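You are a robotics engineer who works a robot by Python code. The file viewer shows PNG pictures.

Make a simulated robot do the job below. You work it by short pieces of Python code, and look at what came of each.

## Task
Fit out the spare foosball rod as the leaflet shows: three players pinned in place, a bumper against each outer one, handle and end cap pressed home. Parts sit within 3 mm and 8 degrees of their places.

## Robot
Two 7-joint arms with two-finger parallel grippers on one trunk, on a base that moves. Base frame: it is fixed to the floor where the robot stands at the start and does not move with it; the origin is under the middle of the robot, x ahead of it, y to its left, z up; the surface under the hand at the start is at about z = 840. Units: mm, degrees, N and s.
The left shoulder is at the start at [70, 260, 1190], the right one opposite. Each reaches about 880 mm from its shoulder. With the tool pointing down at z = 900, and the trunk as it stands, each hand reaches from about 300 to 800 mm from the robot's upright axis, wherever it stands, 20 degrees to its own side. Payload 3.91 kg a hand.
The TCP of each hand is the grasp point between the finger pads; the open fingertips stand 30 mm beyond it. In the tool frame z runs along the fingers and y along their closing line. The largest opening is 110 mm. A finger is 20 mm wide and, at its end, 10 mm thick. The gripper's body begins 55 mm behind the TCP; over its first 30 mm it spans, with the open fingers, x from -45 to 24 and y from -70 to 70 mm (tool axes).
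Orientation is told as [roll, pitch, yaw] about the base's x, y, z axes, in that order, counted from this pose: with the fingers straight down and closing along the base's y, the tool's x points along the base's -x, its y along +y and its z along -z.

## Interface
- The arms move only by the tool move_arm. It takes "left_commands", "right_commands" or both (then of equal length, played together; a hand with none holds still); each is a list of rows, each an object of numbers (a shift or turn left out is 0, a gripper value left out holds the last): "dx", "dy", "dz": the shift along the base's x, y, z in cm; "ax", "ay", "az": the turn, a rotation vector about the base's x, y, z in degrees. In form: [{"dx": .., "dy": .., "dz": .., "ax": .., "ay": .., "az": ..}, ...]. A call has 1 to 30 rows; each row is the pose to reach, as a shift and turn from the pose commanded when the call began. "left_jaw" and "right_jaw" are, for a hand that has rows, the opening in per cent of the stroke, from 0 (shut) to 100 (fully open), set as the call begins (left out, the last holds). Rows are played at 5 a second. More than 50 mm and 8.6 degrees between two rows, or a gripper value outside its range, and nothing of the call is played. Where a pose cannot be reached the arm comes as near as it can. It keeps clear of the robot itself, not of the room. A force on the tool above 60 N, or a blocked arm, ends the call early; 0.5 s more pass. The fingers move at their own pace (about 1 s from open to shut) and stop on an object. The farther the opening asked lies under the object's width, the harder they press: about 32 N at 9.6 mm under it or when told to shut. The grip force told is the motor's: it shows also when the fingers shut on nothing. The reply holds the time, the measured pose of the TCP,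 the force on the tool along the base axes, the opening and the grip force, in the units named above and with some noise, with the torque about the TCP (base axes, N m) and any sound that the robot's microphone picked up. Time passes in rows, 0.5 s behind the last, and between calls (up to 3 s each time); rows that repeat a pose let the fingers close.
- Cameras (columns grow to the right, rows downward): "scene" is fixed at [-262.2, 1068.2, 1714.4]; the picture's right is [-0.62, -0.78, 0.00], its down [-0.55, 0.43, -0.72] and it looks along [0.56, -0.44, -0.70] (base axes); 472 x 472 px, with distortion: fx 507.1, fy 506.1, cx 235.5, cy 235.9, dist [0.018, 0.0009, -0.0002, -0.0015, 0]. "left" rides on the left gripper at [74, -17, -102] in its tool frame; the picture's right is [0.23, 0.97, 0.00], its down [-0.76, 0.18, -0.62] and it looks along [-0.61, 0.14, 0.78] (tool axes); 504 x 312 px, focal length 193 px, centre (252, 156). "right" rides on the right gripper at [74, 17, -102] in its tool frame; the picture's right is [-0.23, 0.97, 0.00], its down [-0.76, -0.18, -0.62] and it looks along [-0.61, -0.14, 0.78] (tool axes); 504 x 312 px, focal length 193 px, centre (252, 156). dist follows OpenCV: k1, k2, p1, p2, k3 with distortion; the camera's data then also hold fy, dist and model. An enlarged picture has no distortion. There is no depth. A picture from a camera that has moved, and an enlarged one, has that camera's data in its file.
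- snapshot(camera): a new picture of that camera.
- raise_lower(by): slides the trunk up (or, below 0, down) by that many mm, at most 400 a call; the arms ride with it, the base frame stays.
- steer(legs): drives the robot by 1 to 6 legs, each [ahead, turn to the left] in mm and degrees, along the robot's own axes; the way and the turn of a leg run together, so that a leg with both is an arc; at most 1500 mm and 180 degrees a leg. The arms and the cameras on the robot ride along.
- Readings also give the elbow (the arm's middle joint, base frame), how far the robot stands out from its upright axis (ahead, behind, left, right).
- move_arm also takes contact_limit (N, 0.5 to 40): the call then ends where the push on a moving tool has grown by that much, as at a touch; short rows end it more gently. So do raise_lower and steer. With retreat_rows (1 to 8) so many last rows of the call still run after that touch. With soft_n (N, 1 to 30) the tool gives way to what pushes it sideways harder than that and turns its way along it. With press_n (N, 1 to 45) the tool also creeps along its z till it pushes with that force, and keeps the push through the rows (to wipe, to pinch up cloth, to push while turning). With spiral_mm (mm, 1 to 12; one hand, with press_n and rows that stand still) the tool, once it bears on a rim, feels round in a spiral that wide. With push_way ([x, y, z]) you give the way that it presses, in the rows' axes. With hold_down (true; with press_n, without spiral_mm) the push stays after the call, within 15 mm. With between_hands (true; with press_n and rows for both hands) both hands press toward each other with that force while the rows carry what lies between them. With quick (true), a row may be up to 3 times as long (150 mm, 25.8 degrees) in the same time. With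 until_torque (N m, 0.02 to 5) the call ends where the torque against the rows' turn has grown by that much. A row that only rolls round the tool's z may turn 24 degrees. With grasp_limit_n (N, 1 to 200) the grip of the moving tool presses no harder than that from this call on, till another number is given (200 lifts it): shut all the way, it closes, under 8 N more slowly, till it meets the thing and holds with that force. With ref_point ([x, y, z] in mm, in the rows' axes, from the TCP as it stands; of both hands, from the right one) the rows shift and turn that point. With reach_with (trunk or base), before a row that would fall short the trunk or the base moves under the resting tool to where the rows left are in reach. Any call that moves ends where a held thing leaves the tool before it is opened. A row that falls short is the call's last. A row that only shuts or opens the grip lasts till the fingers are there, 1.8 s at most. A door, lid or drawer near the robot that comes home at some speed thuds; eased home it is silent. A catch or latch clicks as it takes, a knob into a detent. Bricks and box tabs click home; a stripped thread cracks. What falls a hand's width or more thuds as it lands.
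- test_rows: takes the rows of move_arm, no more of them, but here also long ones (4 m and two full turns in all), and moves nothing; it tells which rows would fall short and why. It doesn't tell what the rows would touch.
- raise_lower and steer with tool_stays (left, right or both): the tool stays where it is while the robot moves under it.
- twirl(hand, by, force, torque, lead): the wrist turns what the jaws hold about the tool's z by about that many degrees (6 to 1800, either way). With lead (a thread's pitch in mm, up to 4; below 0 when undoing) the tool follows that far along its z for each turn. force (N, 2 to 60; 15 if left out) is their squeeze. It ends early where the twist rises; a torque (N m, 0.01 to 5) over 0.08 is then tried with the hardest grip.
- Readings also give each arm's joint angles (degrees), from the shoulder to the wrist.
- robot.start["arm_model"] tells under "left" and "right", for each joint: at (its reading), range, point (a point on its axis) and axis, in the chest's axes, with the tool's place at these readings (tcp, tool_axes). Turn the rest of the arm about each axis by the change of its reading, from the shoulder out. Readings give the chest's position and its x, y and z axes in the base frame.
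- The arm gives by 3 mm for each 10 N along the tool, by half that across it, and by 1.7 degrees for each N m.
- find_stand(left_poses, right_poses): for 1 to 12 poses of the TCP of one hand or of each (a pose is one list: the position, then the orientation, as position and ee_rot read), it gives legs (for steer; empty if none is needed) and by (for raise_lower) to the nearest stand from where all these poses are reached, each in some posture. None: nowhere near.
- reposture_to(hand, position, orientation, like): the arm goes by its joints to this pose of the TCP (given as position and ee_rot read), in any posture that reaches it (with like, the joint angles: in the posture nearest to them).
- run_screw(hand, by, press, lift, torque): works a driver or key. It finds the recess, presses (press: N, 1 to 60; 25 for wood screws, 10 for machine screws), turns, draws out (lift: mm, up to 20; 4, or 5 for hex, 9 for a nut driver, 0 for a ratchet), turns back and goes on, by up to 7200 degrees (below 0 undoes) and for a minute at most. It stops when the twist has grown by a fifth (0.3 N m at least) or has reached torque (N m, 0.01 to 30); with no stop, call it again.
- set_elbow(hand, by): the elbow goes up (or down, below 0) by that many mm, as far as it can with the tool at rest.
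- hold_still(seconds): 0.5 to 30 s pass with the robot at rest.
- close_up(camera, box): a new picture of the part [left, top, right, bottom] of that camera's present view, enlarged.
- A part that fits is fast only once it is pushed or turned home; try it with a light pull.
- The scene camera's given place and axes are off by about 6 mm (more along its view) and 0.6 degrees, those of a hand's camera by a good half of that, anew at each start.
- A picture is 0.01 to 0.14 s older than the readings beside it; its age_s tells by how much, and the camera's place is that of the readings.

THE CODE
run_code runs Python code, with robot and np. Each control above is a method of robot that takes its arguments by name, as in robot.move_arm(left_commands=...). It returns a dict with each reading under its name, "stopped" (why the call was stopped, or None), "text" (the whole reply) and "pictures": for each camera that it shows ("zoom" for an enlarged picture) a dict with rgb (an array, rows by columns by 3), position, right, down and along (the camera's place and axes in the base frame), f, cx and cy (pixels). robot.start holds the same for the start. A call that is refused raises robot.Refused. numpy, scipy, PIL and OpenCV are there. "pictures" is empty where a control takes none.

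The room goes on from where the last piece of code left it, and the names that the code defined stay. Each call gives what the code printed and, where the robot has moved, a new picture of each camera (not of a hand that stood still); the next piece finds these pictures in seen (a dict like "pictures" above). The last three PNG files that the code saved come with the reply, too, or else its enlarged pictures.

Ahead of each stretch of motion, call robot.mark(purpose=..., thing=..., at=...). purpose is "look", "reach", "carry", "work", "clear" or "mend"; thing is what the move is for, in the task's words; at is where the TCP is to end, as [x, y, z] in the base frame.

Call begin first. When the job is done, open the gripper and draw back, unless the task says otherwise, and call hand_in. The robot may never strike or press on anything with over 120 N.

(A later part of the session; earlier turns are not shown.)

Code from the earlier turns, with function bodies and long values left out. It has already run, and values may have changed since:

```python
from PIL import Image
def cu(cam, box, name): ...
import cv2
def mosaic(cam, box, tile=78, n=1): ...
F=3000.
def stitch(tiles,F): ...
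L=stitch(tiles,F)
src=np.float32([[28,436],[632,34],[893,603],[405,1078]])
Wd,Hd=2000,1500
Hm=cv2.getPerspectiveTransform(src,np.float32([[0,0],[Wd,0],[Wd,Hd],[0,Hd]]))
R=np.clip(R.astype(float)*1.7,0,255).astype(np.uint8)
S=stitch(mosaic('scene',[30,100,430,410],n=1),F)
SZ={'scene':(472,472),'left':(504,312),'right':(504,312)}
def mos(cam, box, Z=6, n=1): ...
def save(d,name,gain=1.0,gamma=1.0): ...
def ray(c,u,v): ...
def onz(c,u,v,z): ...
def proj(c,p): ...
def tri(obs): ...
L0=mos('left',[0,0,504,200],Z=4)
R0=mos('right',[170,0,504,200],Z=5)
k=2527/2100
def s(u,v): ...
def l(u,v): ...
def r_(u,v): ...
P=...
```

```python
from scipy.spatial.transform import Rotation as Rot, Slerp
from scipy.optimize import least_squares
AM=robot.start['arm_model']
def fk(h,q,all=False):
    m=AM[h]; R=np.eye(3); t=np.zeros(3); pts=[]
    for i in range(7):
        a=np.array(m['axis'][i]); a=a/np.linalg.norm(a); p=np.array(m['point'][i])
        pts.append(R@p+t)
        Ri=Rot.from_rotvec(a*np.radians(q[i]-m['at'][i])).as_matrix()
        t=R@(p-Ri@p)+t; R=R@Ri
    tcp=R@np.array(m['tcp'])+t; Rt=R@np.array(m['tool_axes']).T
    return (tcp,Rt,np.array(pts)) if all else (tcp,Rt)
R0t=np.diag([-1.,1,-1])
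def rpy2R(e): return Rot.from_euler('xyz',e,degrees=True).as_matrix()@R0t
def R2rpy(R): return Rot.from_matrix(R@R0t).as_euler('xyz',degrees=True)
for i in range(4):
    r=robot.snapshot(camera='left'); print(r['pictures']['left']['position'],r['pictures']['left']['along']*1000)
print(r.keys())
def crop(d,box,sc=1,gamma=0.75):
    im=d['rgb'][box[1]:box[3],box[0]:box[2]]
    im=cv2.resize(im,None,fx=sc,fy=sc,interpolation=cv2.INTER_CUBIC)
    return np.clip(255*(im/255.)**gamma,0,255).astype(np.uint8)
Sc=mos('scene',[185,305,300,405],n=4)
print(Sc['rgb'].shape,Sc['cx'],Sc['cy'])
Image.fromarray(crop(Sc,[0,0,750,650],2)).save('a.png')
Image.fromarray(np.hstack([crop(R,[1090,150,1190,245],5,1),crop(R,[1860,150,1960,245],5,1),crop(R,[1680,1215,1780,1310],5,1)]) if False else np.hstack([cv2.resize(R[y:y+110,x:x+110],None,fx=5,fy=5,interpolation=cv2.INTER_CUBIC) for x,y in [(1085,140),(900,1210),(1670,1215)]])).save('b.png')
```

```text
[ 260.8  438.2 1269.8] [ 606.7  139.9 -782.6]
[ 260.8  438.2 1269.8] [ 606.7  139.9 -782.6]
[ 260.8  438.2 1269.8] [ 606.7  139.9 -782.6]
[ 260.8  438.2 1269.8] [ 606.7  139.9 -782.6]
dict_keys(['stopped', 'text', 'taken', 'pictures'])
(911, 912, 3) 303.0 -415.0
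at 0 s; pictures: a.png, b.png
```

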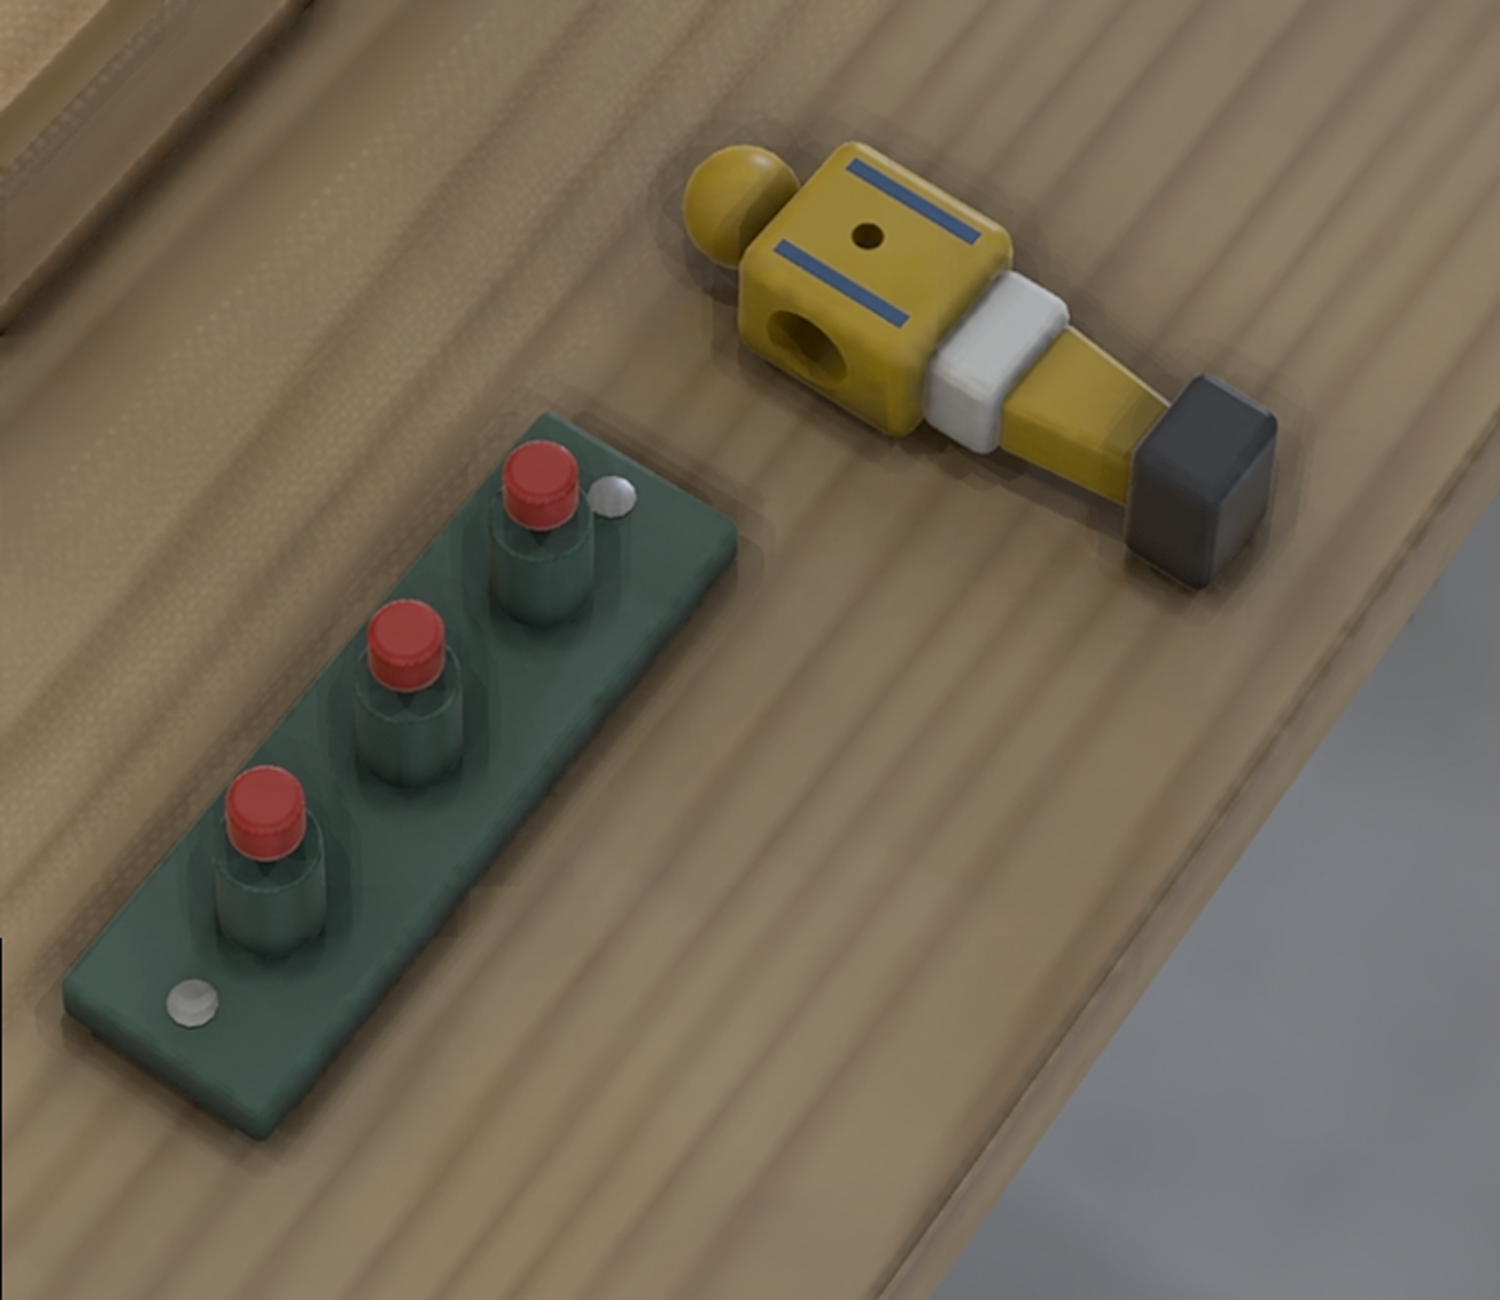

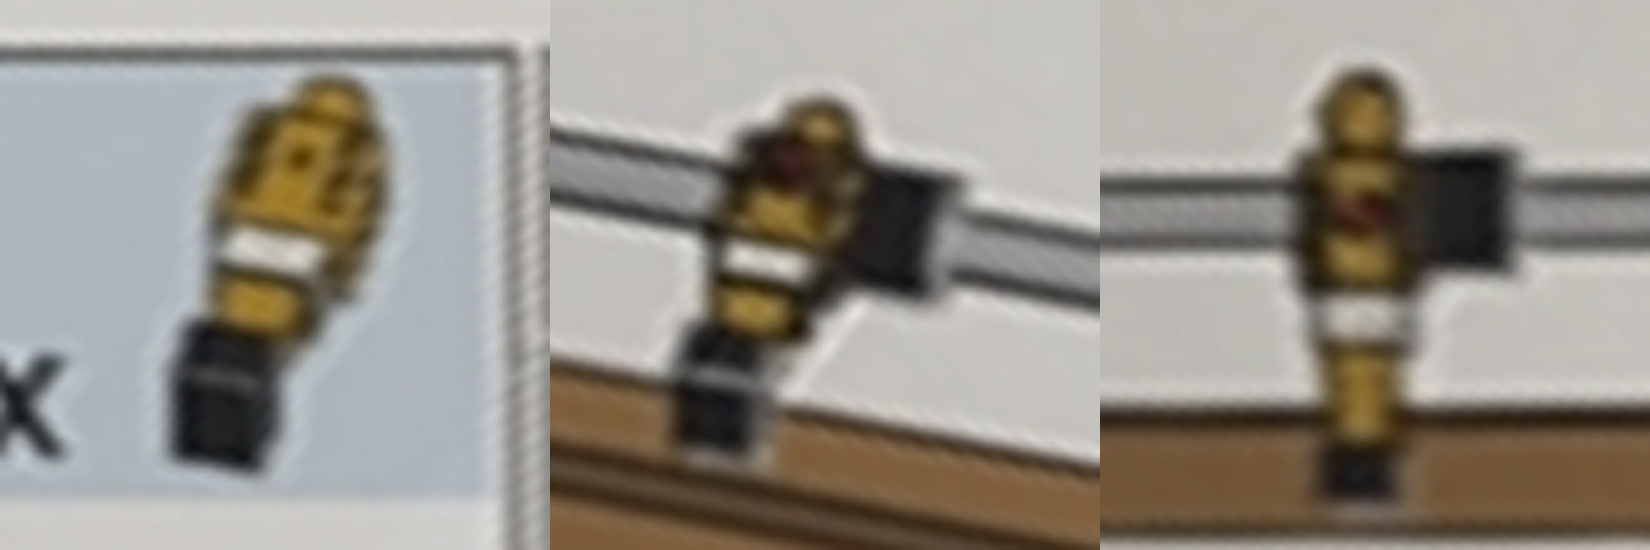

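```python
st=robot.start
TL=(np.array(st['left_position']),rpy2R(st['left_ee_rot'])); TR=(np.array(st['right_position']),rpy2R(st['right_ee_rot']))
for T,c in ((TL,L0),(TR,R0)):
    print('cam in tool',T[1].T@(c['position']-T[0]),[T[1].T@c[k]*100 for k in('right','down','along')])
    for y in(-55,55):
        for x in(10,-10):
            print(x,y,proj(c,T[0]+T[1]@[x,y,30]))
for y in(-55,-65,55,65):
    for x in(10,-10):
        print(x,y,proj(L,TL[0]+TL[1]@[x,y,30]))
print(fk('left',st['left_joint angles'])[0]+st['chest position'],fk('right',st['right_joint angles'])[0]+st['chest position'])
Image.fromarray(np.hstack([crop(L0,[580,370,780,570],4),crop(L0,[1230,490,1430,690],4)])).save('a.png')
Image.fromarray(crop(L,[890,480,1289,710],4)).save('b.png')
```

```text
cam in tool [  71.97  -16.93 -101.4 ] [array([22.68, 97.39,  0.03]), array([-76.22,  17.76, -62.26]), array([-60.65,  14.1 ,  78.26])]
10 -55 [715.91 387.69]
-10 -55 [716.19 487.12]
10 55 [1295.32  512.22]
-10 55 [1252.38  592.89]
cam in tool [  72.23   18.89 -103.13] [array([-22.6 ,  97.41,  -0.16]), array([-76.24, -17.8 , -62.22]), array([-60.63, -13.95,  78.28])]
10 -55 [ 41.6  639.07]
-10 -55 [ 95.31 738.98]
10 55 [755.5  485.32]
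-10 55 [756.65 608.01]
10 -55 [1241.18  575.13]
-10 -55 [1200.32  549.71]
10 -65 [1261.98  565.05]
-10 -65 [1221.08  539.84]
10 55 [999.87 692.14]
-10 55 [959.75 664.13]
10 65 [976.74 703.36]
-10 65 [936.7 675.1]
[ 332.93  454.13 1166.65] [ 317.05   13.25 1249.04]
at 0 s; pictures: a.png, b.png
```

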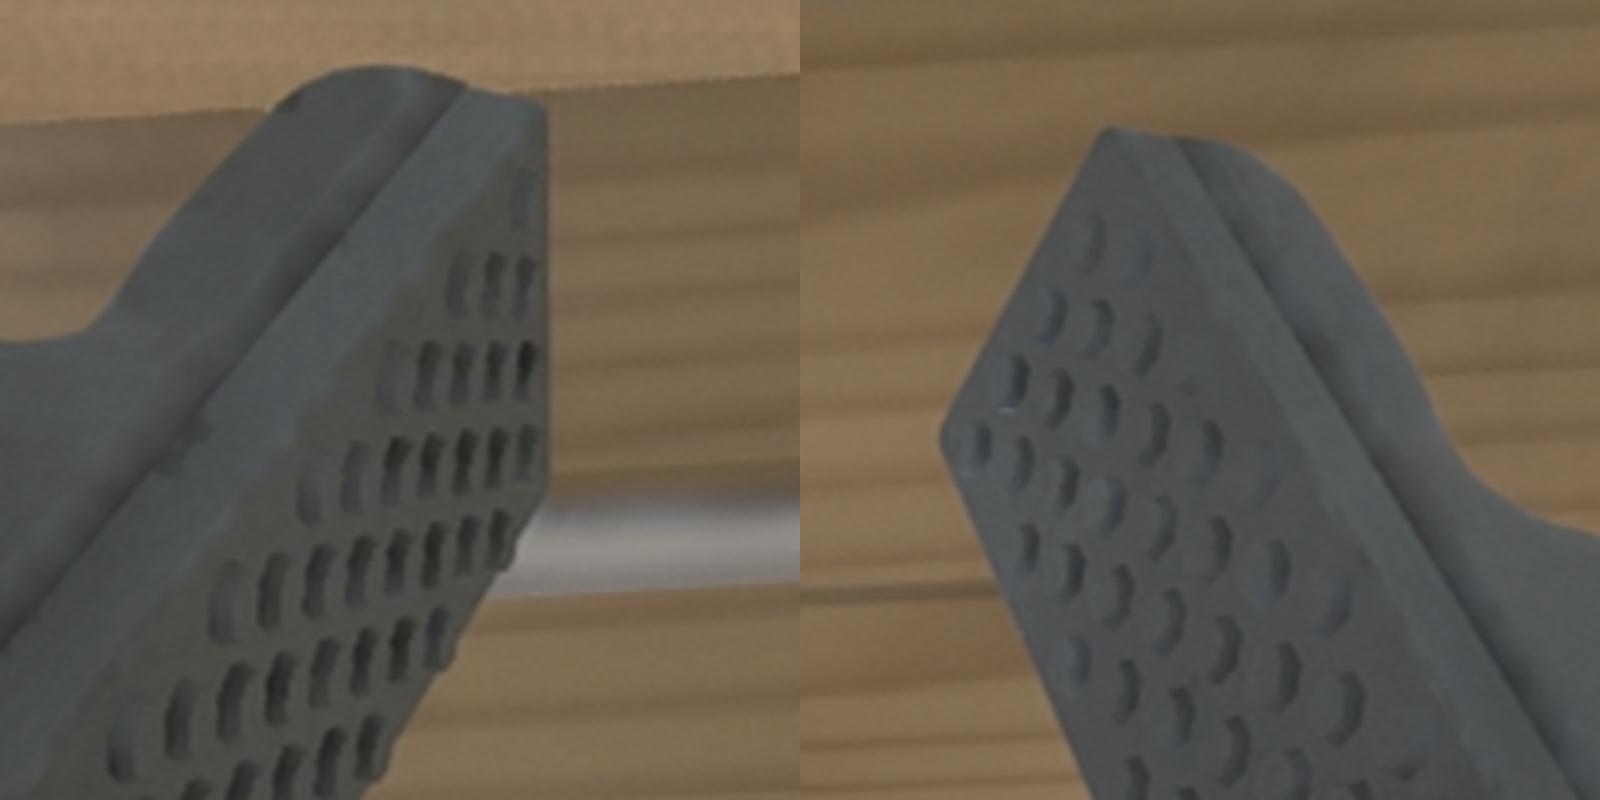

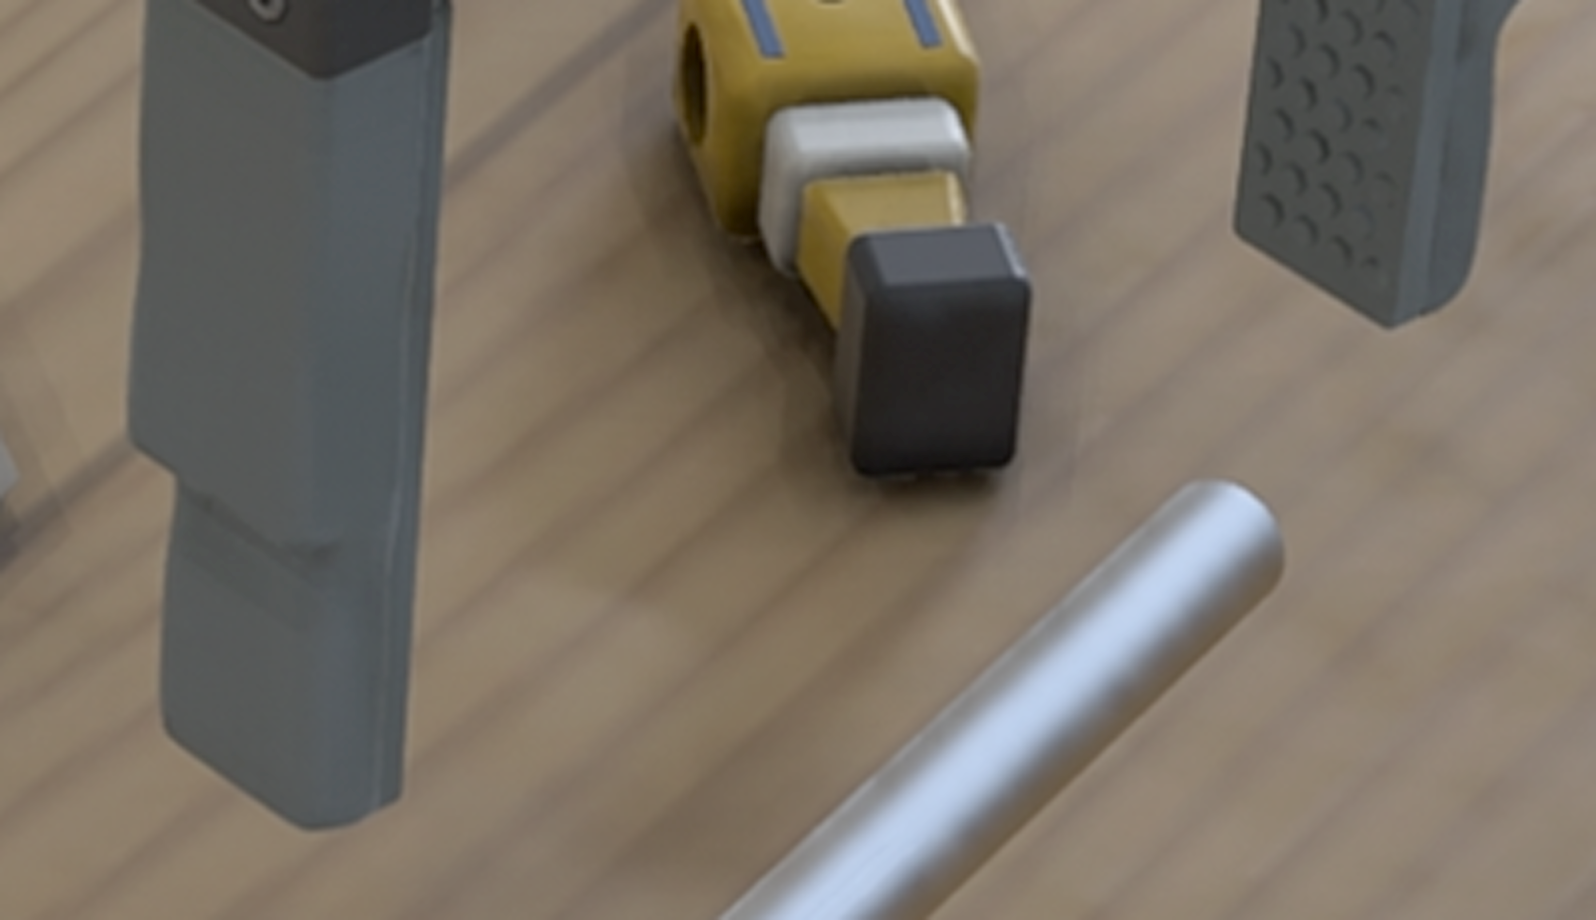

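```python
def cm(c): return np.stack([c['right'],c['down'],c['along']],1)
def orth(M):
    U,_,Vt=np.linalg.svd(M); return U@Vt
# nominal mounts
def lookmount(p):
    a=np.array([-0.6066,0.1395*np.sign(-p[1]),0.7827]); a/=np.linalg.norm(a)
    r=np.cross([0,0,-1.],a)*-1; r/=np.linalg.norm(r)
    if r[1]<0: r=-r
    return np.stack([r,np.cross(a,r),a],1)
MP={'left':np.array([74,-17,-102.]),'right':np.array([74,17,-102.])}
MR={h:lookmount(MP[h]) for h in MP}
print(MR['left'].T*100)
def toolof(c,h):
    Rt=orth(cm(c))@MR[h].T; return np.array(c['position'])-Rt@MP[h],Rt
CORR={'scene':np.zeros(6),'left':np.zeros(6),'right':np.zeros(6)}
def fix(c,x=None):
    x=CORR[c['cam']] if x is None else x
    M=orth(cm(c)); M2=M@Rot.from_rotvec(np.radians(x[3:])).as_matrix()
    d=dict(c); d.update(position=np.array(c['position'])+M@x[:3],right=M2[:,0],down=M2[:,1],along=M2[:,2]); return d
S['cam']=L['cam']=Sc['cam']='scene'; L0['cam']='left'; R0['cam']='right'
for n in ['end','head','rRn']: P.pop(n,None)
tl=toolof(L0,'left'); tr=toolof(R0,'right')
print(tl[0],R2rpy(tl[1]),tr[0],R2rpy(tr[1]))
def tp(T,p): return T[0]+T[1]@np.array(p,float)
KN=[(L0,tp(tl,[10,-55,30]),(716.7,395),3),(L0,tp(tl,[-10,-55,30]),(717.2,494.2),3),(L0,tp(tl,[10,55,30]),(1307,521),3),(L0,tp(tl,[-10,55,30]),(1264.5,599.5),3),
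(L,tp(tl,[10,-55,30]),(1237.5,562),1.5),(L,tp(tl,[-10,-55,30]),(1198.7,539),1.5),(L,tp(tl,[10,55,30]),(990.5,680),2),
(R0,tp(tr,[10,-55,30]),(47,651),4),(R0,tp(tr,[-10,-55,30]),(96,747),4),(R0,tp(tr,[10,55,30]),(765,499),4),(R0,tp(tr,[-10,55,30]),(766,619),4)]
SAMEZ=[(['h1','h2','h3'],0.3),(['rRf','rLn','rLf'],0.5),(['bA','bB'],0.3),(['pA','pB'],0.3)]
X={}
def BA(verbose=True):
    names=list(P); x0=np.concatenate([CORR[c] for c in CORR]+[X[n] if n in X else tri([(fix(c),u,v) for c,u,v in P[n]])[0] for n in names])
    def f(x,show=False):
        cr={c:x[6*i:6*i+6] for i,c in enumerate(CORR)}; pts={n:x[18+3*i:21+3*i] for i,n in enumerate(names)}
        cache={}
        def fc(c):
            if id(c) not in cache: cache[id(c)]=fix(c,cr[c['cam']])
            return cache[id(c)]
        res=[cr['scene']/[5,5,9,.5,.5,.5],cr['left']/[2.5,2.5,4,.3,.3,.3],cr['right']/[2.5,2.5,4,.3,.3,.3]]
        for n in names:
            for c,u,v in P[n]:
                cc=fc(c); e=proj(cc,pts[n])-[u,v]; dist=np.linalg.norm(pts[n]-cc['position'])
                sg=np.hypot(1.0,0.25*c['f']/dist); res.append(e/sg)
                if show and np.linalg.norm(e/sg)>2: print('  big',n,c['cam'],e)
        for c,p,uv,sg in KN:
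            e=proj(fc(c),p)-uv; res.append(e/sg)
            if show and np.linalg.norm(e/sg)>2: print('  kn',c['cam'],e)
        for ns,sg in SAMEZ:
            z=np.array([pts[n][2] for n in ns]); res.append((z-z.mean())/sg)
        return np.concatenate(res)
    so=least_squares(f,x0,loss='soft_l1',f_scale=2)
    f(so.x,verbose)
    for i,c in enumerate(CORR): CORR[c]=so.x[6*i:6*i+6]
    for i,n in enumerate(names): X[n]=so.x[18+3*i:21+3*i]
    if verbose:
        print(so.cost,CORR)
        for n in names: print(n,X[n])
BA()
```

```text
[[ 22.41  97.46   0.  ]
 [-76.28  17.54 -62.24]
 [-60.66  13.95  78.27]]
[ 334.81  455.25 1167.81] [-0.01 -0.01  0.06] [ 317.54   15.31 1251.71] [-0.01 -0.   -0.21]
  kn scene [ 4.06 -0.49]
16.594291410453444 {'scene': array([ 3.15,  3.7 ,  6.14,  0.04, -0.11, -0.2 ]), 'left': array([-0.99, -0.67,  3.81, -0.08, -0.18,  0.08]), 'right': array([ 1.97, -0.17,  1.31,  0.05, -0.18, -0.12])}
h1 [365.54 771.61 915.42]
h2 [419.92 589.03 915.47]
h3 [474.43 406.44 915.59]
cap [276.01 430.53 858.56]
bA [356.83 114.6  862.02]
bB [290.96 107.96 862.05]
pA [424.61 -84.27 862.68]
pB [712.68  80.84 862.65]
handle [573.38 412.54 944.63]
rRf [462.06 256.32 893.19]
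rLn [264.09 823.08 893.22]
rLf [290.1  831.69 893.76]
scr [287.2  894.9  845.55]
leaf [565.84 610.66 843.21]
bolt [337.74 925.67 931.73]
baseR [444.26 219.66 844.4 ]
at 0 s; pictures: none, as the robot has not moved
```

```python
u=(X['h1']-X['h3']); u[2]=0; u/=np.linalg.norm(u); ez=np.array([0,0,1.]); n_=np.cross(u,ez)
psi=np.degrees(np.arctan2(n_[1],n_[0])); print(u,n_,psi)
ZT=837.
def Rt(yaw,al=0,roll=0): return rpy2R([roll,-al,yaw])
print(Rt(0,45)[:,2])
fS=fix(S)
def sz(uu,vv,z): c,a,b=s(uu,vv); return onz(fix(c),a,b,z)
print('table edge',sz(2003,311,ZT),sz(1750,660,ZT),sz(975,1755,ZT),'right edge',sz(1440,60,ZT),sz(1960,237,ZT))
print('rod ends',sz(1360,228,907.7),sz(100,1410,907.7))
print('pC',sz(1114,1105,862.7),sz(1253,1183,866),'pA foot',sz(1714,177,866),'pB foot',sz(1300,167,866))
for q in [(981,1203),(925,1268),(868,1336)]: print('pin',sz(*q,875))
def ik(h,p,R,q0,chest=np.array([0.8,-0.3,1189.]),w=0.02):
    rg=np.array(AM[h]['range']); mid=rg.mean(1); hw=(rg[:,1]-rg[:,0])/2
    def f(q):
        t,Rr=fk(h,q); return np.concatenate([t+chest-p,np.degrees(Rot.from_matrix(Rr@R.T).as_rotvec())*3,w*10*((q-mid)/hw)**3,w*0.02*(q-q0)])
    so=least_squares(f,np.clip(q0,rg[:,0]+.1,rg[:,1]-.1),bounds=(rg[:,0],rg[:,1]))
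    return so.x,np.linalg.norm(so.fun[:6]),fk(h,so.x,True)[2][3]+chest
END=sz(1360,228,907.7)
q=np.array(st['left_joint angles'])
def at(p,R,g): return np.array(p)-R@np.array(g,float)
tests=[('bump pick',at([357,115,852],Rt(psi-90,45),[0,0,23]),Rt(psi-90,45)),
('bump end',at(END-20*u,Rt(psi-90,-45),[0,0,23]),Rt(psi-90,-45)),
('bump h1',at(X['h1']+30*u-8*ez,Rt(psi-90,-45),[0,0,23]),Rt(psi-90,-45)),
('pC',[165,650,872],Rt(-175)),
('p end',END-30*u-25*n_+20*ez,Rt(psi-180)),
('p h1',X['h1']-25*n_+12*ez,Rt(psi-180)),
('pin',[150,830,900],Rt(psi-180)),
('pB',[690,92,872],Rt(-205)),
('pA',[450,-84,872],Rt(0)),
]
for nm,p,R in tests:
    q,e,el=ik('left',np.array(p),R,q); print(nm,q.round(),round(e,1),el.round())
```

```text
[-0.29  0.96  0.  ] [ 0.96  0.29 -0.  ] 16.604478357899637
[ 0.71  0.   -0.71]
table edge [ 317.96 -137.73  837.  ] [216.09 212.08 837.  ] [ 24.2  852.14 837.  ] right edge [723.15 -79.29 837.  ] [ 380.54 -181.19  837.  ]
rod ends [542.08 178.93 907.7 ] [ 286.59 1038.49  907.7 ]
pC [190.67 651.36 862.7 ] [125.53 633.57 866.  ] pA foot [490.75 -74.88 866.  ] pB foot [654.02 116.01 866.  ]
pin [180.36 728.51 875.  ]
pin [170.4 763.4 875. ]
pin [160.06 797.86 875.  ]
bump pick [-66. 147.  16. 140.  12. -17.  78.] 45.3 [ 377.  458. 1293.]
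bump end [-66. 147.  60. 114. -63.   7.  93.] 183.0 [ 380.  443. 1310.]
bump h1 [-55. 126.  -1.  84. -60. -10.  40.] 0.0 [ 268.  568. 1290.]
pC [ 16. 117. -72. 115. -31.   5. -79.] 0.0 [  40.  609. 1334.]
p end [ 108.   16. -120.  100.  -63.   13.    9.] 0.0 [ 429.  338. 1289.]
p h1 [ 122.   82. -131.   59.  -84.    9.  -97.] 0.0 [ 148.  630. 1213.]
pin [ 12. 110. -70.  72. -38.  34. -89.] 0.0 [  60.  626. 1288.]
pB [  91.  -14. -147.   26.  -57.   50.  -60.] 0.2 [ 434.  151. 1169.]
pA [ 103.  -17. -120.   86.  -57.   14. -166.] 0.0 [ 419.  124. 1253.]
at 0 s; pictures: none, as the robot has not moved
```

```python
AMn={h:{k:np.array(AM[h][k],float) for k in('at','range','point','axis','tcp','tool_axes')} for h in AM}
for h in AMn: AMn[h]['axis']/=np.linalg.norm(AMn[h]['axis'],axis=1)[:,None]
def skew(a): return np.array([[0,-a[2],a[1]],[a[2],0,-a[0]],[-a[1],a[0],0]])
def bfk(h,Q):
    m=AMn[h]; N=len(Q); R=np.tile(np.eye(3),(N,1,1)); t=np.zeros((N,3)); Ps=[];As=[]
    for i in range(7):
        a=m['axis'][i]; p=m['point'][i]; K=skew(a); th=np.radians(Q[:,i]-m['at'][i])[:,None,None]
        Ps.append(R@p+t); As.append(R@a)
        Ri=np.eye(3)+np.sin(th)*K+(1-np.cos(th))*(K@K)
        t=np.einsum('nij,nj->ni',R,p-Ri@p)+t; R=R@Ri
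    return R@m['tcp']+t,R@m['tool_axes'].T,np.stack(Ps,1),np.stack(As,1)
def bik(h,p,R,Q,it=60,center=0.0):
    m=AMn[h]; lo,hi=m['range'].T; Q=Q.copy(); mid=(lo+hi)/2; hw=(hi-lo)/2
    for k_ in range(it):
        t,Rr,Ps,As=bfk(h,Q)
        e=np.concatenate([p-t,200*Rot.from_matrix(R@Rr.transpose(0,2,1)).as_rotvec()],1)
        J=np.concatenate([np.cross(As,t[:,None]-Ps),200*As],2).transpose(0,2,1)
        Jp=J.transpose(0,2,1)@np.linalg.inv(J@J.transpose(0,2,1)+(400 if k_<it-15 else 20)*np.eye(6))
        dq=np.degrees((Jp@e[...,None])[...,0])
        if center and k_<it-10:
            g=-center*((Q-mid)/hw)**7; dq+=g-((Jp@J)@g[...,None])[...,0]
        dq*=np.minimum(1,20/np.maximum(np.abs(dq).max(1),1e-9))[:,None]
        Q=np.clip(Q+dq,lo,hi)
    t,Rr,Ps,As=bfk(h,Q)
    e=np.linalg.norm(np.concatenate([p-t,200*Rot.from_matrix(R@Rr.transpose(0,2,1)).as_rotvec()],1),axis=1)
    return Q,e,Ps[:,3]
rng=np.random.default_rng(0)
def best(h,p,R,base=(0,0,0),zc=1189,N=60,top=1,show=True,nm=''):
    Rb=Rot.from_euler('z',base[2],degrees=True).as_matrix(); c=np.array([base[0],base[1],zc])
    lo,hi=AMn[h]['range'].T
    Q,e,el=bik(h,Rb.T@(np.array(p)-c),Rb.T@R,rng.uniform(lo,hi,(N,7)),center=6)
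    mg=np.minimum(Q-lo,hi-Q).min(1); mg[e>1]=-e[e>1]
    o=np.argsort(-mg); out=[]
    for i in o:
        if all(np.abs(Q[i]-Q[j]).max()>35 for j in out): out.append(i)
        if len(out)>=top: break
    if show:
        for i in out:
            if mg[i]>0 or i==out[0]: print(f'{nm:10s}',h[0],Q[i].round(),'m',round(mg[i]),(Rb@el[i]+c).round())
    return mg[o[0]]
for nm,p,R in tests: best('left',p,R,top=3,nm=nm)
```

```text
bump pick  l [  75.   53. -111.  139.  -22.  -27.   73.] m 5 [ 310.  545. 1115.]
bump pick  l [ 38.  50. -56. 140. -58. -25.  78.] m 4 [247. 533. 994.]
bump end   l [  99.  -23. -147.   49.  -84.   49.   66.] m -90 [ 411.   96. 1219.]
bump h1    l [ 89.  14. 105.  89.  30.   2.  94.] m 37 [ 431.  377. 1173.]
bump h1    l [-55. 125.  -0.  84. -60. -10.  40.] m 11 [ 266.  570. 1288.]
bump h1    l [ 58.  17.  62.  81.  74. -21. 120.] m 10 [ 379.  395. 1015.]
pC         l [111.  42. 108. 114.  54.   2. -59.] m 30 [ 318.  534. 1274.]
pC         l [ 40. 115. -81. 115. -48.   3. -82.] m 29 [ -10.  616. 1292.]
pC         l [146.  51. 114. 116.  14.   6. -68.] m 24 [ 201.  573. 1359.]
p end      l [ 107.   16. -118.   99.  -64.   13.    8.] m 20 [ 428.  340. 1285.]
p h1       l [-32. 114. -14.  72. -48.  33. -75.] m 33 [ 172.  610. 1296.]
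p h1       l [114.  42. 115.  70.  55.  30. -11.] m 29 [ 314.  535. 1284.]
p h1       l [-40. 126. -36.  77. -10.  40. -51.] m 21 [ 222.  577. 1333.]
pin        l [130.  62. 105.  71.  44.  32. -38.] m 40 [ 189.  609. 1280.]
pin        l [ 20. 108. -71.  70. -46.  32. -94.] m 38 [  49.  629. 1277.]
pin        l [-16. 115. -71.  75.  -3.  38. -67.] m 32 [ 115.  616. 1313.]
pB         l [  72.   -8.   -5.   17.  -60.  -87. -135.] m 15 [ 435.  202. 1102.]
pB         l [  60.  -14.  -17.   40.   38. -103.  138.] m 9 [ 400.  156. 1033.]
pA         l [ 104.  -17. -122.   86.  -55.   15. -165.] m 6 [ 417.  121. 1257.]
at 0 s; pictures: none, as the robot has not moved
```

```python
print('leg',sz(1592,1150,0))
END=sz(1360,228,907.7)
tests=[('bump pick',at([357,115,852],Rt(psi-90,45),[0,0,23]),Rt(psi-90,45)),
('bump pick2',at([357,115,852],Rt(-45,45),[0,0,23]),Rt(-45,45)),
('bumpB pick2',at([291,108,852],Rt(-60,45),[0,0,23]),Rt(-60,45)),
('bump end',at(END-20*u,Rt(psi-90,-45),[0,0,23]),Rt(psi-90,-45)),
('bump h1',at(X['h1']+30*u-8*ez,Rt(psi-90,-45),[0,0,23]),Rt(psi-90,-45)),
('handle end',at(END-75*u,Rt(psi-90,-45),[0,0,15]),Rt(psi-90,-45)),
('pC',[165,645,872],Rt(-165)),
('p end',END-30*u-25*n_+20*ez,Rt(psi-180)),
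('p h1',X['h1']-25*n_+12*ez,Rt(psi-180)),
('pin',[160,798,900],Rt(psi-180)),
('pB',[690,94,872],Rt(-211)),
('pA',[450,-80,872],Rt(8)),
]
print([t[0] for t in tests])
for zc in(1189,1290):
  for hd in(-10,-20,-30,-40):
    print(zc,hd,[int(best('left',p,R,base=(0,0,hd),zc=zc,show=False,N=40)) for nm,p,R in tests])
```

```text
leg [377.35 -50.5    0.  ]
['bump pick', 'bump pick2', 'bumpB pick2', 'bump end', 'bump h1', 'handle end', 'pC', 'p end', 'p h1', 'pin', 'pB', 'pA']
1189 -10 [-10, -77, -113, -22, 28, -89, 29, 15, 39, 35, 16, 19]
1189 -20 [-54, -102, -141, 0, 34, -14, 34, 13, 32, 21, 18, 25]
1189 -30 [-81, -107, -135, 1, 42, 0, 8, 13, 26, 13, 16, 18]
1189 -40 [-84, -115, -129, 7, 49, 4, 6, 6, 18, 11, 26, 14]
1290 -10 [13, 7, 4, -27, 44, -58, 37, 18, 46, 45, 21, 15]
1290 -20 [9, 4, 2, 1, 38, -10, 40, 15, 42, 23, 21, 21]
1290 -30 [7, 2, 2, 2, 46, 1, 26, 15, 19, 19, 20, 24]
1290 -40 [7, 2, 2, 6, 38, 5, 23, 14, 19, 10, 24, 19]
at 0 s; pictures: none, as the robot has not moved
```

```python
def rollu(R,deg): return Rot.from_rotvec(u*np.radians(deg)).as_matrix()@R
print(rollu(Rt(psi-90,-45),-30)[:,2]@n_)
for zc in(1189,1290):
  for hd in(0,-12,-25):
    for tilt in(35,45):
      print(zc,hd,tilt,[(ro,int(best('left',at(END-20*u,(Rr:=rollu(Rt(psi-90,-tilt),ro)),[0,0,23]),Rr,base=(0,0,hd),zc=zc,show=False,N=40)),int(best('left',at(END-70*u,Rr,[0,0,23]),Rr,base=(0,0,hd),zc=zc,show=False,N=40))) for ro in(15,0,-20,-40,-60)])
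```

```text
0.35355339059327356
1189 0 35 [(15, -39, -105), (0, 1, -42), (-20, 4, 0), (-40, 0, -29), (-60, -112, -81)]
1189 0 45 [(15, -46, -104), (0, -90, -128), (-20, -16, -66), (-40, -31, -73), (-60, -80, -112)]
1189 -12 35 [(15, 0, -26), (0, 4, 3), (-20, 4, 3), (-40, -167, 0), (-60, -59, -53)]
1189 -12 45 [(15, -49, 0), (0, -12, -68), (-20, 0, -19), (-40, -21, -42), (-60, -91, -90)]
1189 -25 35 [(15, 3, 3), (0, 4, 4), (-20, 3, 4), (-40, 0, 0), (-60, -62, -65)]
1189 -25 45 [(15, -4, -1), (0, 0, 0), (-20, 0, 0), (-40, -22, -27), (-60, -80, -92)]
1290 0 35 [(15, 2, 0), (0, 0, -72), (-20, 0, -11), (-40, 0, -41), (-60, -61, -50)]
1290 0 45 [(15, -35, 0), (0, -44, 0), (-20, -36, -12), (-40, -83, -66), (-60, -84, -67)]
1290 -12 35 [(15, 1, 0), (0, 4, 2), (-20, 3, 1), (-40, 0, 0), (-60, -45, -81)]
1290 -12 45 [(15, -18, 1), (0, -13, -70), (-20, 0, -34), (-40, -47, -69), (-60, -90, -117)]
1290 -25 35 [(15, 5, 3), (0, 4, 4), (-20, 3, 3), (-40, -7, 0), (-60, -21, -50)]
1290 -25 45 [(15, 2, 3), (0, 1, 0), (-20, 0, 0), (-40, -33, -40), (-60, -54, -88)]
at 0 s; pictures: none, as the robot has not moved
```

```python
def ab(a,b,z=0): return a*u+b*n_+z*ez
def toab(p): p=np.array(p); return np.array([p@u,p@n_,p[2]])
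for n in X: print(n,toab(X[n]))
print(toab(END))
def both(h,p,yaw,al,g,**kw):
    # either finger swap
    R=Rt(yaw,al); R2=R@np.diag([-1.,-1,1])
    return int(max(best(h,at(p,R,g),R,show=False,N=24,**kw),best(h,at(p,R2,g),R2,show=False,N=24,**kw)))
T2=[('bpick',[357,115,852],psi,45,[0,0,23]),('bBpick',[291,108,852],psi-90,45,[0,0,23]),('bend',END-20*u,psi+90,45,[0,0,23]),('bh1',X['h1']+30*u-8*ez,psi+90,45,[0,0,23]),('hend',END-75*u,psi+90,45,[0,0,23]),
('hpick',[573,412,925],psi,45,[0,0,23]),('pC',[165,645,872],15,0,[0,0,0]),('pend',END-30*u-25*n_+20*ez,psi,0,[0,0,0]),('ph1',X['h1']-25*n_+12*ez,psi,0,[0,0,0]),('pB',[690,94,872],-31,0,[0,0,0]),('pA',[450,-80,872],8,0,[0,0,0])]
print([t[0] for t in T2])
for a0,b0,hd in[(0,0,45),(0,0,70),(250,0,45),(250,0,70),(400,0,30),(400,0,50),(400,0,70),(500,0,50)]:
    c=ab(a0,b0)
    print(a0,b0,hd,[both('right',*t[1:],base=(c[0],c[1],hd),zc=1240) for t in T2])
```

```text
h1 [634.98 570.79 915.42]
h2 [444.47 570.74 915.47]
h3 [253.92 570.79 915.59]
cap [333.7  387.53 858.56]
bA [  7.85 374.7  862.02]
bB [ 20.31 309.68 862.05]
pA [-202.09  382.82  862.68]
pB [-126.18  706.07  862.65]
handle [231.48 667.36 944.63]
rRf [113.59 516.04 893.19]
rLn [713.29 488.29 893.22]
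rLf [714.1  515.67 893.76]
scr [775.51 530.96 845.55]
leaf [423.5  716.75 843.21]
bolt [790.55 588.18 931.73]
baseR [ 83.54 488.5  844.4 ]
[ 16.56 570.61 907.7 ]
['bpick', 'bBpick', 'bend', 'bh1', 'hend', 'hpick', 'pC', 'pend', 'ph1', 'pB', 'pA']
0 0 45 [-17, 5, 30, -173, 30, 18, -262, 15, -266, 17, -5]
0 0 70 [-44, 12, 18, -25, 21, 5, -46, 9, -102, 30, -32]
250 0 45 [-46, 0, 40, 26, 47, 16, 2, 21, -73, 23, 21]
250 0 70 [-22, -54, 23, 48, 20, 8, 21, 15, 17, 38, 26]
400 0 30 [3, -31, 32, 28, 24, 26, 6, 25, -45, 19, 42]
400 0 50 [7, -23, 42, 48, 45, 14, 20, 32, 19, 21, 38]
400 0 70 [0, -4, 17, 30, 8, 7, 10, 33, 17, 40, 16]
500 0 50 [15, 3, 38, 36, 20, 17, 10, 31, 18, 22, 34]
at 0 s; pictures: none, as the robot has not moved
```

```python
def b1(h,p,yaw,al,g,**kw):
    R=Rt(yaw,al); return int(best(h,at(p,R,g),R,show=False,N=24,**kw))
for zc in (1189,1260):
    print('start B',zc,[(y,b1('right',[291,108,852],y,45,[0,0,23],zc=zc)) for y in(30,60,80,106,130)])
    c=ab(480,0); kw=dict(base=(c[0],c[1],50),zc=zc)
    print('A',[(y,b1('right',[357,115,852],y,45,[0,0,23],**kw)) for y in(-100,-70,-45,-20,0,20,60,106)])
    print('B',[(y,b1('right',[291,108,852],y,45,[0,0,23],**kw)) for y in(-100,-70,-45,-20,0,20,60,106)])
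    print('H',[(y,b1('right',[573,412,925],y,45,[0,0,23],**kw)) for y in(-70,-45,-20,0,20,60,80,106)])
    print('pin',[(y,b1('right',[160,798,900],y,0,[0,0,0],**kw)) for y in(-163,-73,17,107)])
    print('ph1',[(y,b1('right',X['h1']+30*ez,y,0,[0,0,0],**kw)) for y in(-163,-73,17,107)])
Sr=mos('scene',[330,0,472,472],Z=3); save(Sr,'a.png',gamma=0.6); print(Sr['cx'],Sr['cy'],Sr['f'])
```

```text
start B 1189 [(30, 4), (60, 10), (80, 13), (106, 22), (130, 31)]
A [(-100, 12), (-70, 1), (-45, -18), (-20, -2), (0, 5), (20, 10), (60, 7), (106, 19)]
B [(-100, 2), (-70, -47), (-45, -53), (-20, -27), (0, 3), (20, 8), (60, 0), (106, 15)]
H [(-70, 13), (-45, 7), (-20, 8), (0, 11), (20, 12), (60, 26), (80, 37), (106, 29)]
pin [(-163, 20), (-73, 20), (17, 20), (107, 17)]
ph1 [(-163, 15), (-73, 15), (17, 9), (107, 18)]
start B 1260 [(30, 14), (60, 19), (80, 22), (106, 31), (130, 26)]
A [(-100, 21), (-70, 10), (-45, 7), (-20, 9), (0, -21), (20, 16), (60, 5), (106, 16)]
B [(-100, 12), (-70, 4), (-45, 3), (-20, 6), (0, 6), (20, 13), (60, 1), (106, 9)]
H [(-70, 8), (-45, 4), (-20, 7), (0, 18), (20, 18), (60, 31), (80, 42), (106, 47)]
pin [(-163, 20), (-73, 17), (17, 20), (107, 18)]
ph1 [(-163, 16), (-73, 21), (17, 6), (107, 18)]
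-237.0 707.0 1521.3000000000002
at 0 s; pictures: a.png
```

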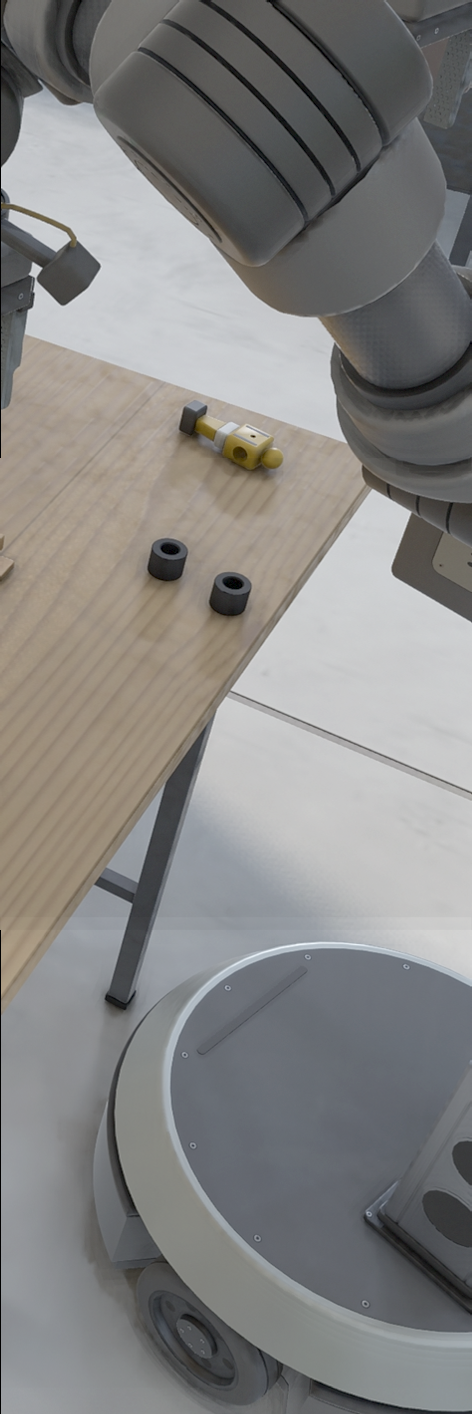

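```python
def simpath(h,q,poses,base=(0,0,0),zc=1189,show=True):
    Rb=Rot.from_euler('z',base[2],degrees=True).as_matrix(); c=np.array([base[0],base[1],zc]); lo,hi=AMn[h]['range'].T
    q=np.array(q,float)[None]; t,R,_,_=bfk(h,q); p0=Rb@t[0]+c; R0_=Rb@R[0]; worst=[]
    for nm,p,R in poses:
        rv=Rot.from_matrix(R@R0_.T).as_rotvec(); N=int(max(2,np.linalg.norm(p-p0)/40,np.degrees(np.linalg.norm(rv))/12)); mm=99;ee=0
        for s_ in np.linspace(0,1,N+1)[1:]:
            q,e,el=bik(h,Rb.T@(p0+(p-p0)*s_-c),Rb.T@Rot.from_rotvec(rv*s_).as_matrix()@R0_,q,it=16,center=5)
            mm=min(mm,np.minimum(q-lo,hi-q).min()); ee=max(ee,e[0])
        if show: print(f'{nm:10s}',q[0].round(),'min margin',round(mm),'err',round(ee,1),'elbow',(Rb@el[0]+c).round())
        p0,R0_=np.array(p,float),R; worst.append(mm if ee<2 else -ee)
    return q[0],worst
def PS(nm,p,yaw,al=0,g=(0,0,0)): R=Rt(yaw,al); return (nm,at(p,R,g),R)
G=[0,0,23]
def seq(py):
  return [PS('bend',END-30*u,psi-90,-45,G),PS('bh1',X['h1']+30*u-8*ez,psi-90,-45,G),PS('up',X['h1']+100*ez,psi-90,-30,G),
PS('pC',[165,645,872],py+0),PS('up',[300,400,1000],py),PS('pend',END-30*u-25*n_+20*ez,py),PS('ph1',X['h1']-25*n_+12*ez,py),PS('pin',[160,798,900],py),PS('h1',X['h1']+45*ez,py),
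PS('pB',[690,94,872],py-47),PS('pend',END-30*u-25*n_+20*ez,py),PS('ph2',X['h2']-25*n_+12*ez,py),PS('pin',[170,763,900],py),PS('h2',X['h2']+45*ez,py)]
c=ab(480,0)
for zc in (1189,1260):
  print(zc)
  for nm,p,R in seq(psi-180)[:7]: best('right',p,R,base=(c[0],c[1],50),zc=zc,top=3,nm=nm)
print(robot.find_stand(right_poses=[list(p)+list(R2rpy(R)) for nm,p,R in seq(psi-180)[:12]])['text'])
```

```text
1189
bend       r [  28.  105. -102.   64.   34.   75. -114.] m 40 [ 370.   78. 1246.]
bend       r [  33.  107.  -95.   67.   -1.   76. -140.] m 32 [ 362.   73. 1255.]
bend       r [ 31.  97. -75.  48. -76.  77. 159.] m 8 [ 397.  101. 1206.]
bh1        r [ 68.  48. -73. 109. -49. -11. -97.] m 35 [ 474.  378. 1096.]
bh1        r [  91.   48. -109.  110.  -27.   -7.  -90.] m 34 [ 484.  392. 1184.]
bh1        r [110. -14. 142. 106.  77. -20. -57.] m 5 [ 280.  668. 1291.]
up         r [ 113.   43. -110.  112.  -51.    7.  -74.] m 32 [ 467.  406. 1294.]
up         r [-55. 142.  50. 113. -34.  10. -70.] m 5 [ 444.  414. 1351.]
up         r [129. -20. 139. 110.  70.   3. -44.] m 3 [ 212.  646. 1396.]
pC         r [ 102.    8. -119.  135.  -62.  -10.   64.] m 9 [ 368.  615. 1250.]
up         r [ 143.   76. -121.  144.  -83.   23.   31.] m -126 [ 438.  180. 1275.]
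pend       r [139.  45. 107. 104.  30.  20. -32.] m 31 [ 437.  288. 1368.]
pend       r [ 32. 117. -68. 102. -53.  15. -61.] m 30 [ 334.   70. 1318.]
pend       r [ -7. 126. -66. 105. -13.  22. -47.] m 21 [ 378.  169. 1388.]
ph1        r [ 106.   20. -118.   97.  -66.   13.   20.] m 18 [ 413.  553. 1278.]
1260
bend       r [  52.   99. -117.   60.    0.   74. -142.] m 30 [ 375.   78. 1268.]
bend       r [-47.  83. -32.  39.  70.  78. -83.] m 14 [ 376.   85. 1199.]
bend       r [-23.  88. -25.  40. -68.  78. 161.] m 11 [ 406.  114. 1222.]
bh1        r [  60.   46.  -74.  103.  -42.  -13. -107.] m 41 [ 462.  375. 1127.]
bh1        r [  82.   46. -110.  104.  -20.   -9.  -98.] m 37 [ 480.  401. 1210.]
bh1        r [ 99. -14. 140.  99.  77. -27. -56.] m 7 [ 288.  678. 1294.]
up         r [ 103.   43. -110.  111.  -47.   -0.  -79.] m 33 [ 476.  415. 1317.]
up         r [119. -21. 138. 109.  69.  -6. -47.] m 2 [ 230.  670. 1415.]
up         r [-61. 145.  42. 112. -25.   3. -73.] m 2 [ 450.  440. 1395.]
pC         r [  88.   10. -119.  127.  -67.  -19.   58.] m 17 [ 377.  612. 1232.]
up         r [ 114.   74. -118.  144.  -83.   -2.   31.] m -116 [ 460.  211. 1300.]
pend       r [ 31. 110. -76.  99. -45.  11. -60.] m 37 [ 359.   77. 1350.]
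pend       r [115.  48. 113.  99.  46.  10. -24.] m 34 [ 476.  318. 1347.]
pend       r [ -6. 116. -63. 101. -18.  15. -50.] m 31 [ 396.  142. 1397.]
ph1        r [  97.   19. -118.   93.  -64.    6.   17.] m 20 [ 417.  564. 1292.]
legs: [[0.0, -76.0], [-309.2, 0.0], [0.0, 136.0]]
by: -200.0
at 0 s; pictures: scene
```

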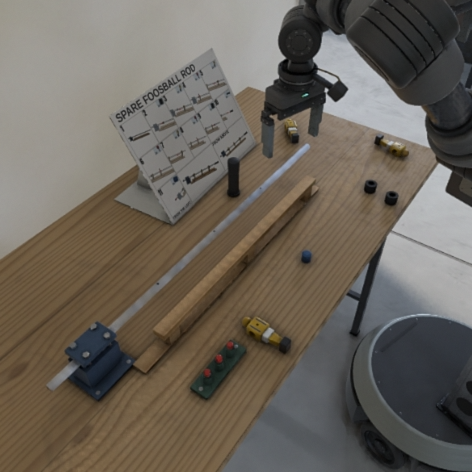

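```python
def full(py):
  pe=END-30*u-25*n_+12*ez
  return [PS('bend',END-30*u,psi-90,-45,G),PS('bh1',X['h1']+30*u-8*ez,psi-90,-45,G),PS('up',X['h1']+100*ez,psi-110,-25,G),
PS('pC',[165,645,872],py+0),PS('up',ab(480,520,1000),py),PS('pend',pe,py),PS('ph1',X['h1']-25*n_+12*ez,py),PS('pin',[160,798,900],py),PS('h1',X['h1']+45*ez,py),
PS('pB',[690,94,872],py-47),PS('pend',pe,py),PS('ph2',X['h2']-25*n_+12*ez,py),PS('pin',[170,763,900],py),PS('h2',X['h2']+45*ez,py),
PS('via',ab(100,520,1000),py+80),PS('pA',[450,-80,872],py+171),PS('via',ab(-130,480,950),py+85),PS('pend',pe,py),PS('ph3',X['h3']-25*n_+12*ez,py),PS('via',ab(480,520,1000),py),PS('pin',[180,728,900],py),PS('via',ab(480,520,1000),py),PS('h3',X['h3']+45*ez,py),
PS('via',ab(100,480,1020),-200,20),PS('bA',[357,115,852],106,45,G),PS('via',ab(-30,470,950),196,0,G)]
q0=[50,100,-110,62,0,75,-140]
for a0,b0,hd,zc in[(480,0,50,1189),(480,0,50,1260),(480,0,40,1260),(450,-40,50,1230),(400,0,55,1260),(520,0,45,1260)]:
    c=ab(a0,b0); sq=full(psi-180)[:-2]
    Rb=Rot.from_euler('z',hd,degrees=True).as_matrix()
    qq=bik('right',Rb.T@(sq[0][1]-[c[0],c[1],zc]),Rb.T@sq[0][2],np.array([q0],float),center=5)[0][0]
    q,w=simpath('right',qq,sq,base=(c[0],c[1],hd),zc=zc,show=(a0,hd,zc)==(480,50,1260))
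    print(a0,b0,hd,zc,[int(x) for x in w])
print('start')
for zc in(1189,1260):
  simpath('right',st['right_joint angles'],[PS('via',[330,30,1050],-130,-10,G),PS('via',[310,60,950],-220,30,G),PS('B',[291,108,852],-254,45,G)],zc=zc)
  simpath('right',st['right_joint angles'],[PS('via',[330,30,1050],-50,-25,G),PS('B',[291,108,852],-73,-45,G)],zc=zc)
```

```text
480 0 50 1189 [39, -7, -9, -166, -110, 8, -111, -241, -206, -57, 28, 5, -208, -163, 10, -91, -50, 16, 10, 0, -178, -126, 12, 6]
bend       [  50.   98. -120.   59.   16.   74. -130.] min margin 27 err 0.0 elbow [ 377.   79. 1266.]
bh1        [  48.   42.  -53.  102.  -55.  -17. -113.] min margin 29 err 0.0 elbow [ 437.  374. 1074.]
up         [ 83.  38. -74. 112. -82. -15. -57.] min margin 2 err 0.0 elbow [ 471.  451. 1231.]
pC         [  87.   10. -118.  127.  -69.  -19.   57.] min margin 5 err 0.0 elbow [ 380.  608. 1225.]
up         [ 109.   42. -117.  125.  -71.    3.   23.] min margin 13 err 0.0 elbow [ 471.  415. 1343.]
pend       [  79.  108. -101.   95.  -68.    2.  -70.] min margin 1 err 0.0 elbow [ 333.   41. 1272.]
ph1        [  94.   20. -112.   92.  -69.    3.   15.] min margin 3 err 0.0 elbow [ 421.  559. 1276.]
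pin        [  91.   -1. -112.   96.  -68.   -1.   40.] min margin 15 err 0.0 elbow [ 325.  657. 1255.]
h1         [ 100.   20. -117.   90.  -67.   10.   13.] min margin 17 err 0.0 elbow [ 419.  557. 1312.]
pB         [  63.   70. -126.   16.  -50.   53.  -40.] min margin 13 err 0.0 elbow [ 455.  221. 1175.]
pend       [ 51. 108. -87.  97. -55.   7. -65.] min margin 20 err 0.0 elbow [ 348.   58. 1315.]
ph2        [  89.   50. -104.  118.  -77.   -7.   10.] min margin 0 err 3.0 elbow [ 486.  373. 1249.]
pin        [  91.    4. -113.  105.  -68.   -4.   44.] min margin 9 err 0.0 elbow [ 347.  640. 1257.]
h2         [ 103.   49. -119.  116.  -70.    0.    8.] min margin 14 err 0.0 elbow [ 482.  378. 1308.]
via        [  71.  107.  -76.  122.  -83.    2. -121.] min margin 0 err 46.0 elbow [ 342.   50. 1294.]
pA         [ -66.   98.  -70.   67.   56.   18. -172.] min margin 0 err 112.4 elbow [ 415.  123. 1260.]
via        [ -37.  117.  -86.   90.   36.   22. -124.] min margin 0 err 68.3 elbow [ 433.  188. 1374.]
pend       [-23. 119. -61. 101.  -4.  16. -44.] min margin 27 err 0.0 elbow [ 420.  181. 1399.]
ph3        [-44. 125.  -5. 125. -33.  -5. -11.] min margin 19 err 0.0 elbow [ 456.  274. 1392.]
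via        [-57. 147.  37. 126. -48.   5.  25.] min margin 0 err 0.2 elbow [ 438.  444. 1418.]
pin        [-66. 147.  57. 125. -54. -10.  55.] min margin 0 err 226.2 elbow [ 448.  465. 1379.]
via        [-61. 143.  46. 126. -56.   5.  24.] min margin 0 err 172.2 elbow [ 452.  432. 1393.]
h3         [-39. 112.  13. 122. -57.  -0. -15.] min margin 8 err 0.0 elbow [ 449.  210. 1353.]
via        [ 19. 119. -56. 116. -52.  31. -10.] min margin 16 err 0.0 elbow [ 346.   98. 1420.]
480 0 50 1260 [26, 28, 2, 5, 13, 0, 3, 15, 16, 13, 19, -3, 9, 14, -45, -112, -68, 27, 18, 0, -226, -172, 7, 16]
480 0 40 1260 [14, -191, -125, -273, -219, -11, -246, -357, -324, -194, -40, -65, -324, -280, 0, -141, -91, 21, 9, -47, -292, -240, -8, 12]
450 -40 50 1230 [42, 19, 1, 4, 12, -19, 0, 14, 16, 3, 6, -3, 11, 13, -100, -102, -56, 21, 15, -3, -212, -161, 7, 11]
400 0 55 1260 [33, 25, 2, 5, 14, 1, 3, 15, 16, 13, 21, 1, 11, 15, -43, -135, -91, 24, 15, -6, -253, -200, 4, 14]
520 0 45 1260 [33, -113, -25, -224, -164, 7, -17, 15, 16, -18, -1081, -1175, -1037, -1083, -1072, -1158, -1152, -1200, -1180, -1082, -1008, -1035, -1119, -1158]
start
via        [127.  -1. -94. 128. -61.  16.  -5.] min margin 11 err 0.0 elbow [ 372. -222. 1415.]
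via        [ 99.   6. -98. 117. -52.  18.  66.] min margin 19 err 0.0 elbow [ 446. -270. 1242.]
B          [  73.   12. -100.  122.  -39.  -18.   77.] min margin 22 err 0.0 elbow [ 428. -310. 1073.]
via        [111.  12. -90. 121. -57.  26. -99.] min margin 13 err 0.0 elbow [ 421. -309. 1324.]
B          [  73.   12. -100.  121.  -40.  -17. -104.] min margin 19 err 0.0 elbow [ 428. -310. 1073.]
via        [ 119.   -5. -101.  130.  -61.    4.   -4.] min margin 12 err 0.0 elbow [ 400. -195. 1436.]
via        [  90.    5. -102.  113.  -53.   11.   59.] min margin 18 err 0.0 elbow [ 449. -264. 1251.]
B          [  63.   13. -102.  113.  -36.  -19.   64.] min margin 30 err 0.0 elbow [ 401. -317. 1083.]
via        [ 105.   11.  -97.  122.  -54.   17. -103.] min margin 13 err 0.0 elbow [ 436. -299. 1353.]
B          [  65.   13. -104.  113.  -34.  -17. -116.] min margin 22 err 0.0 elbow [ 406. -314. 1092.]
at 0 s; pictures: none, as the robot has not moved
```

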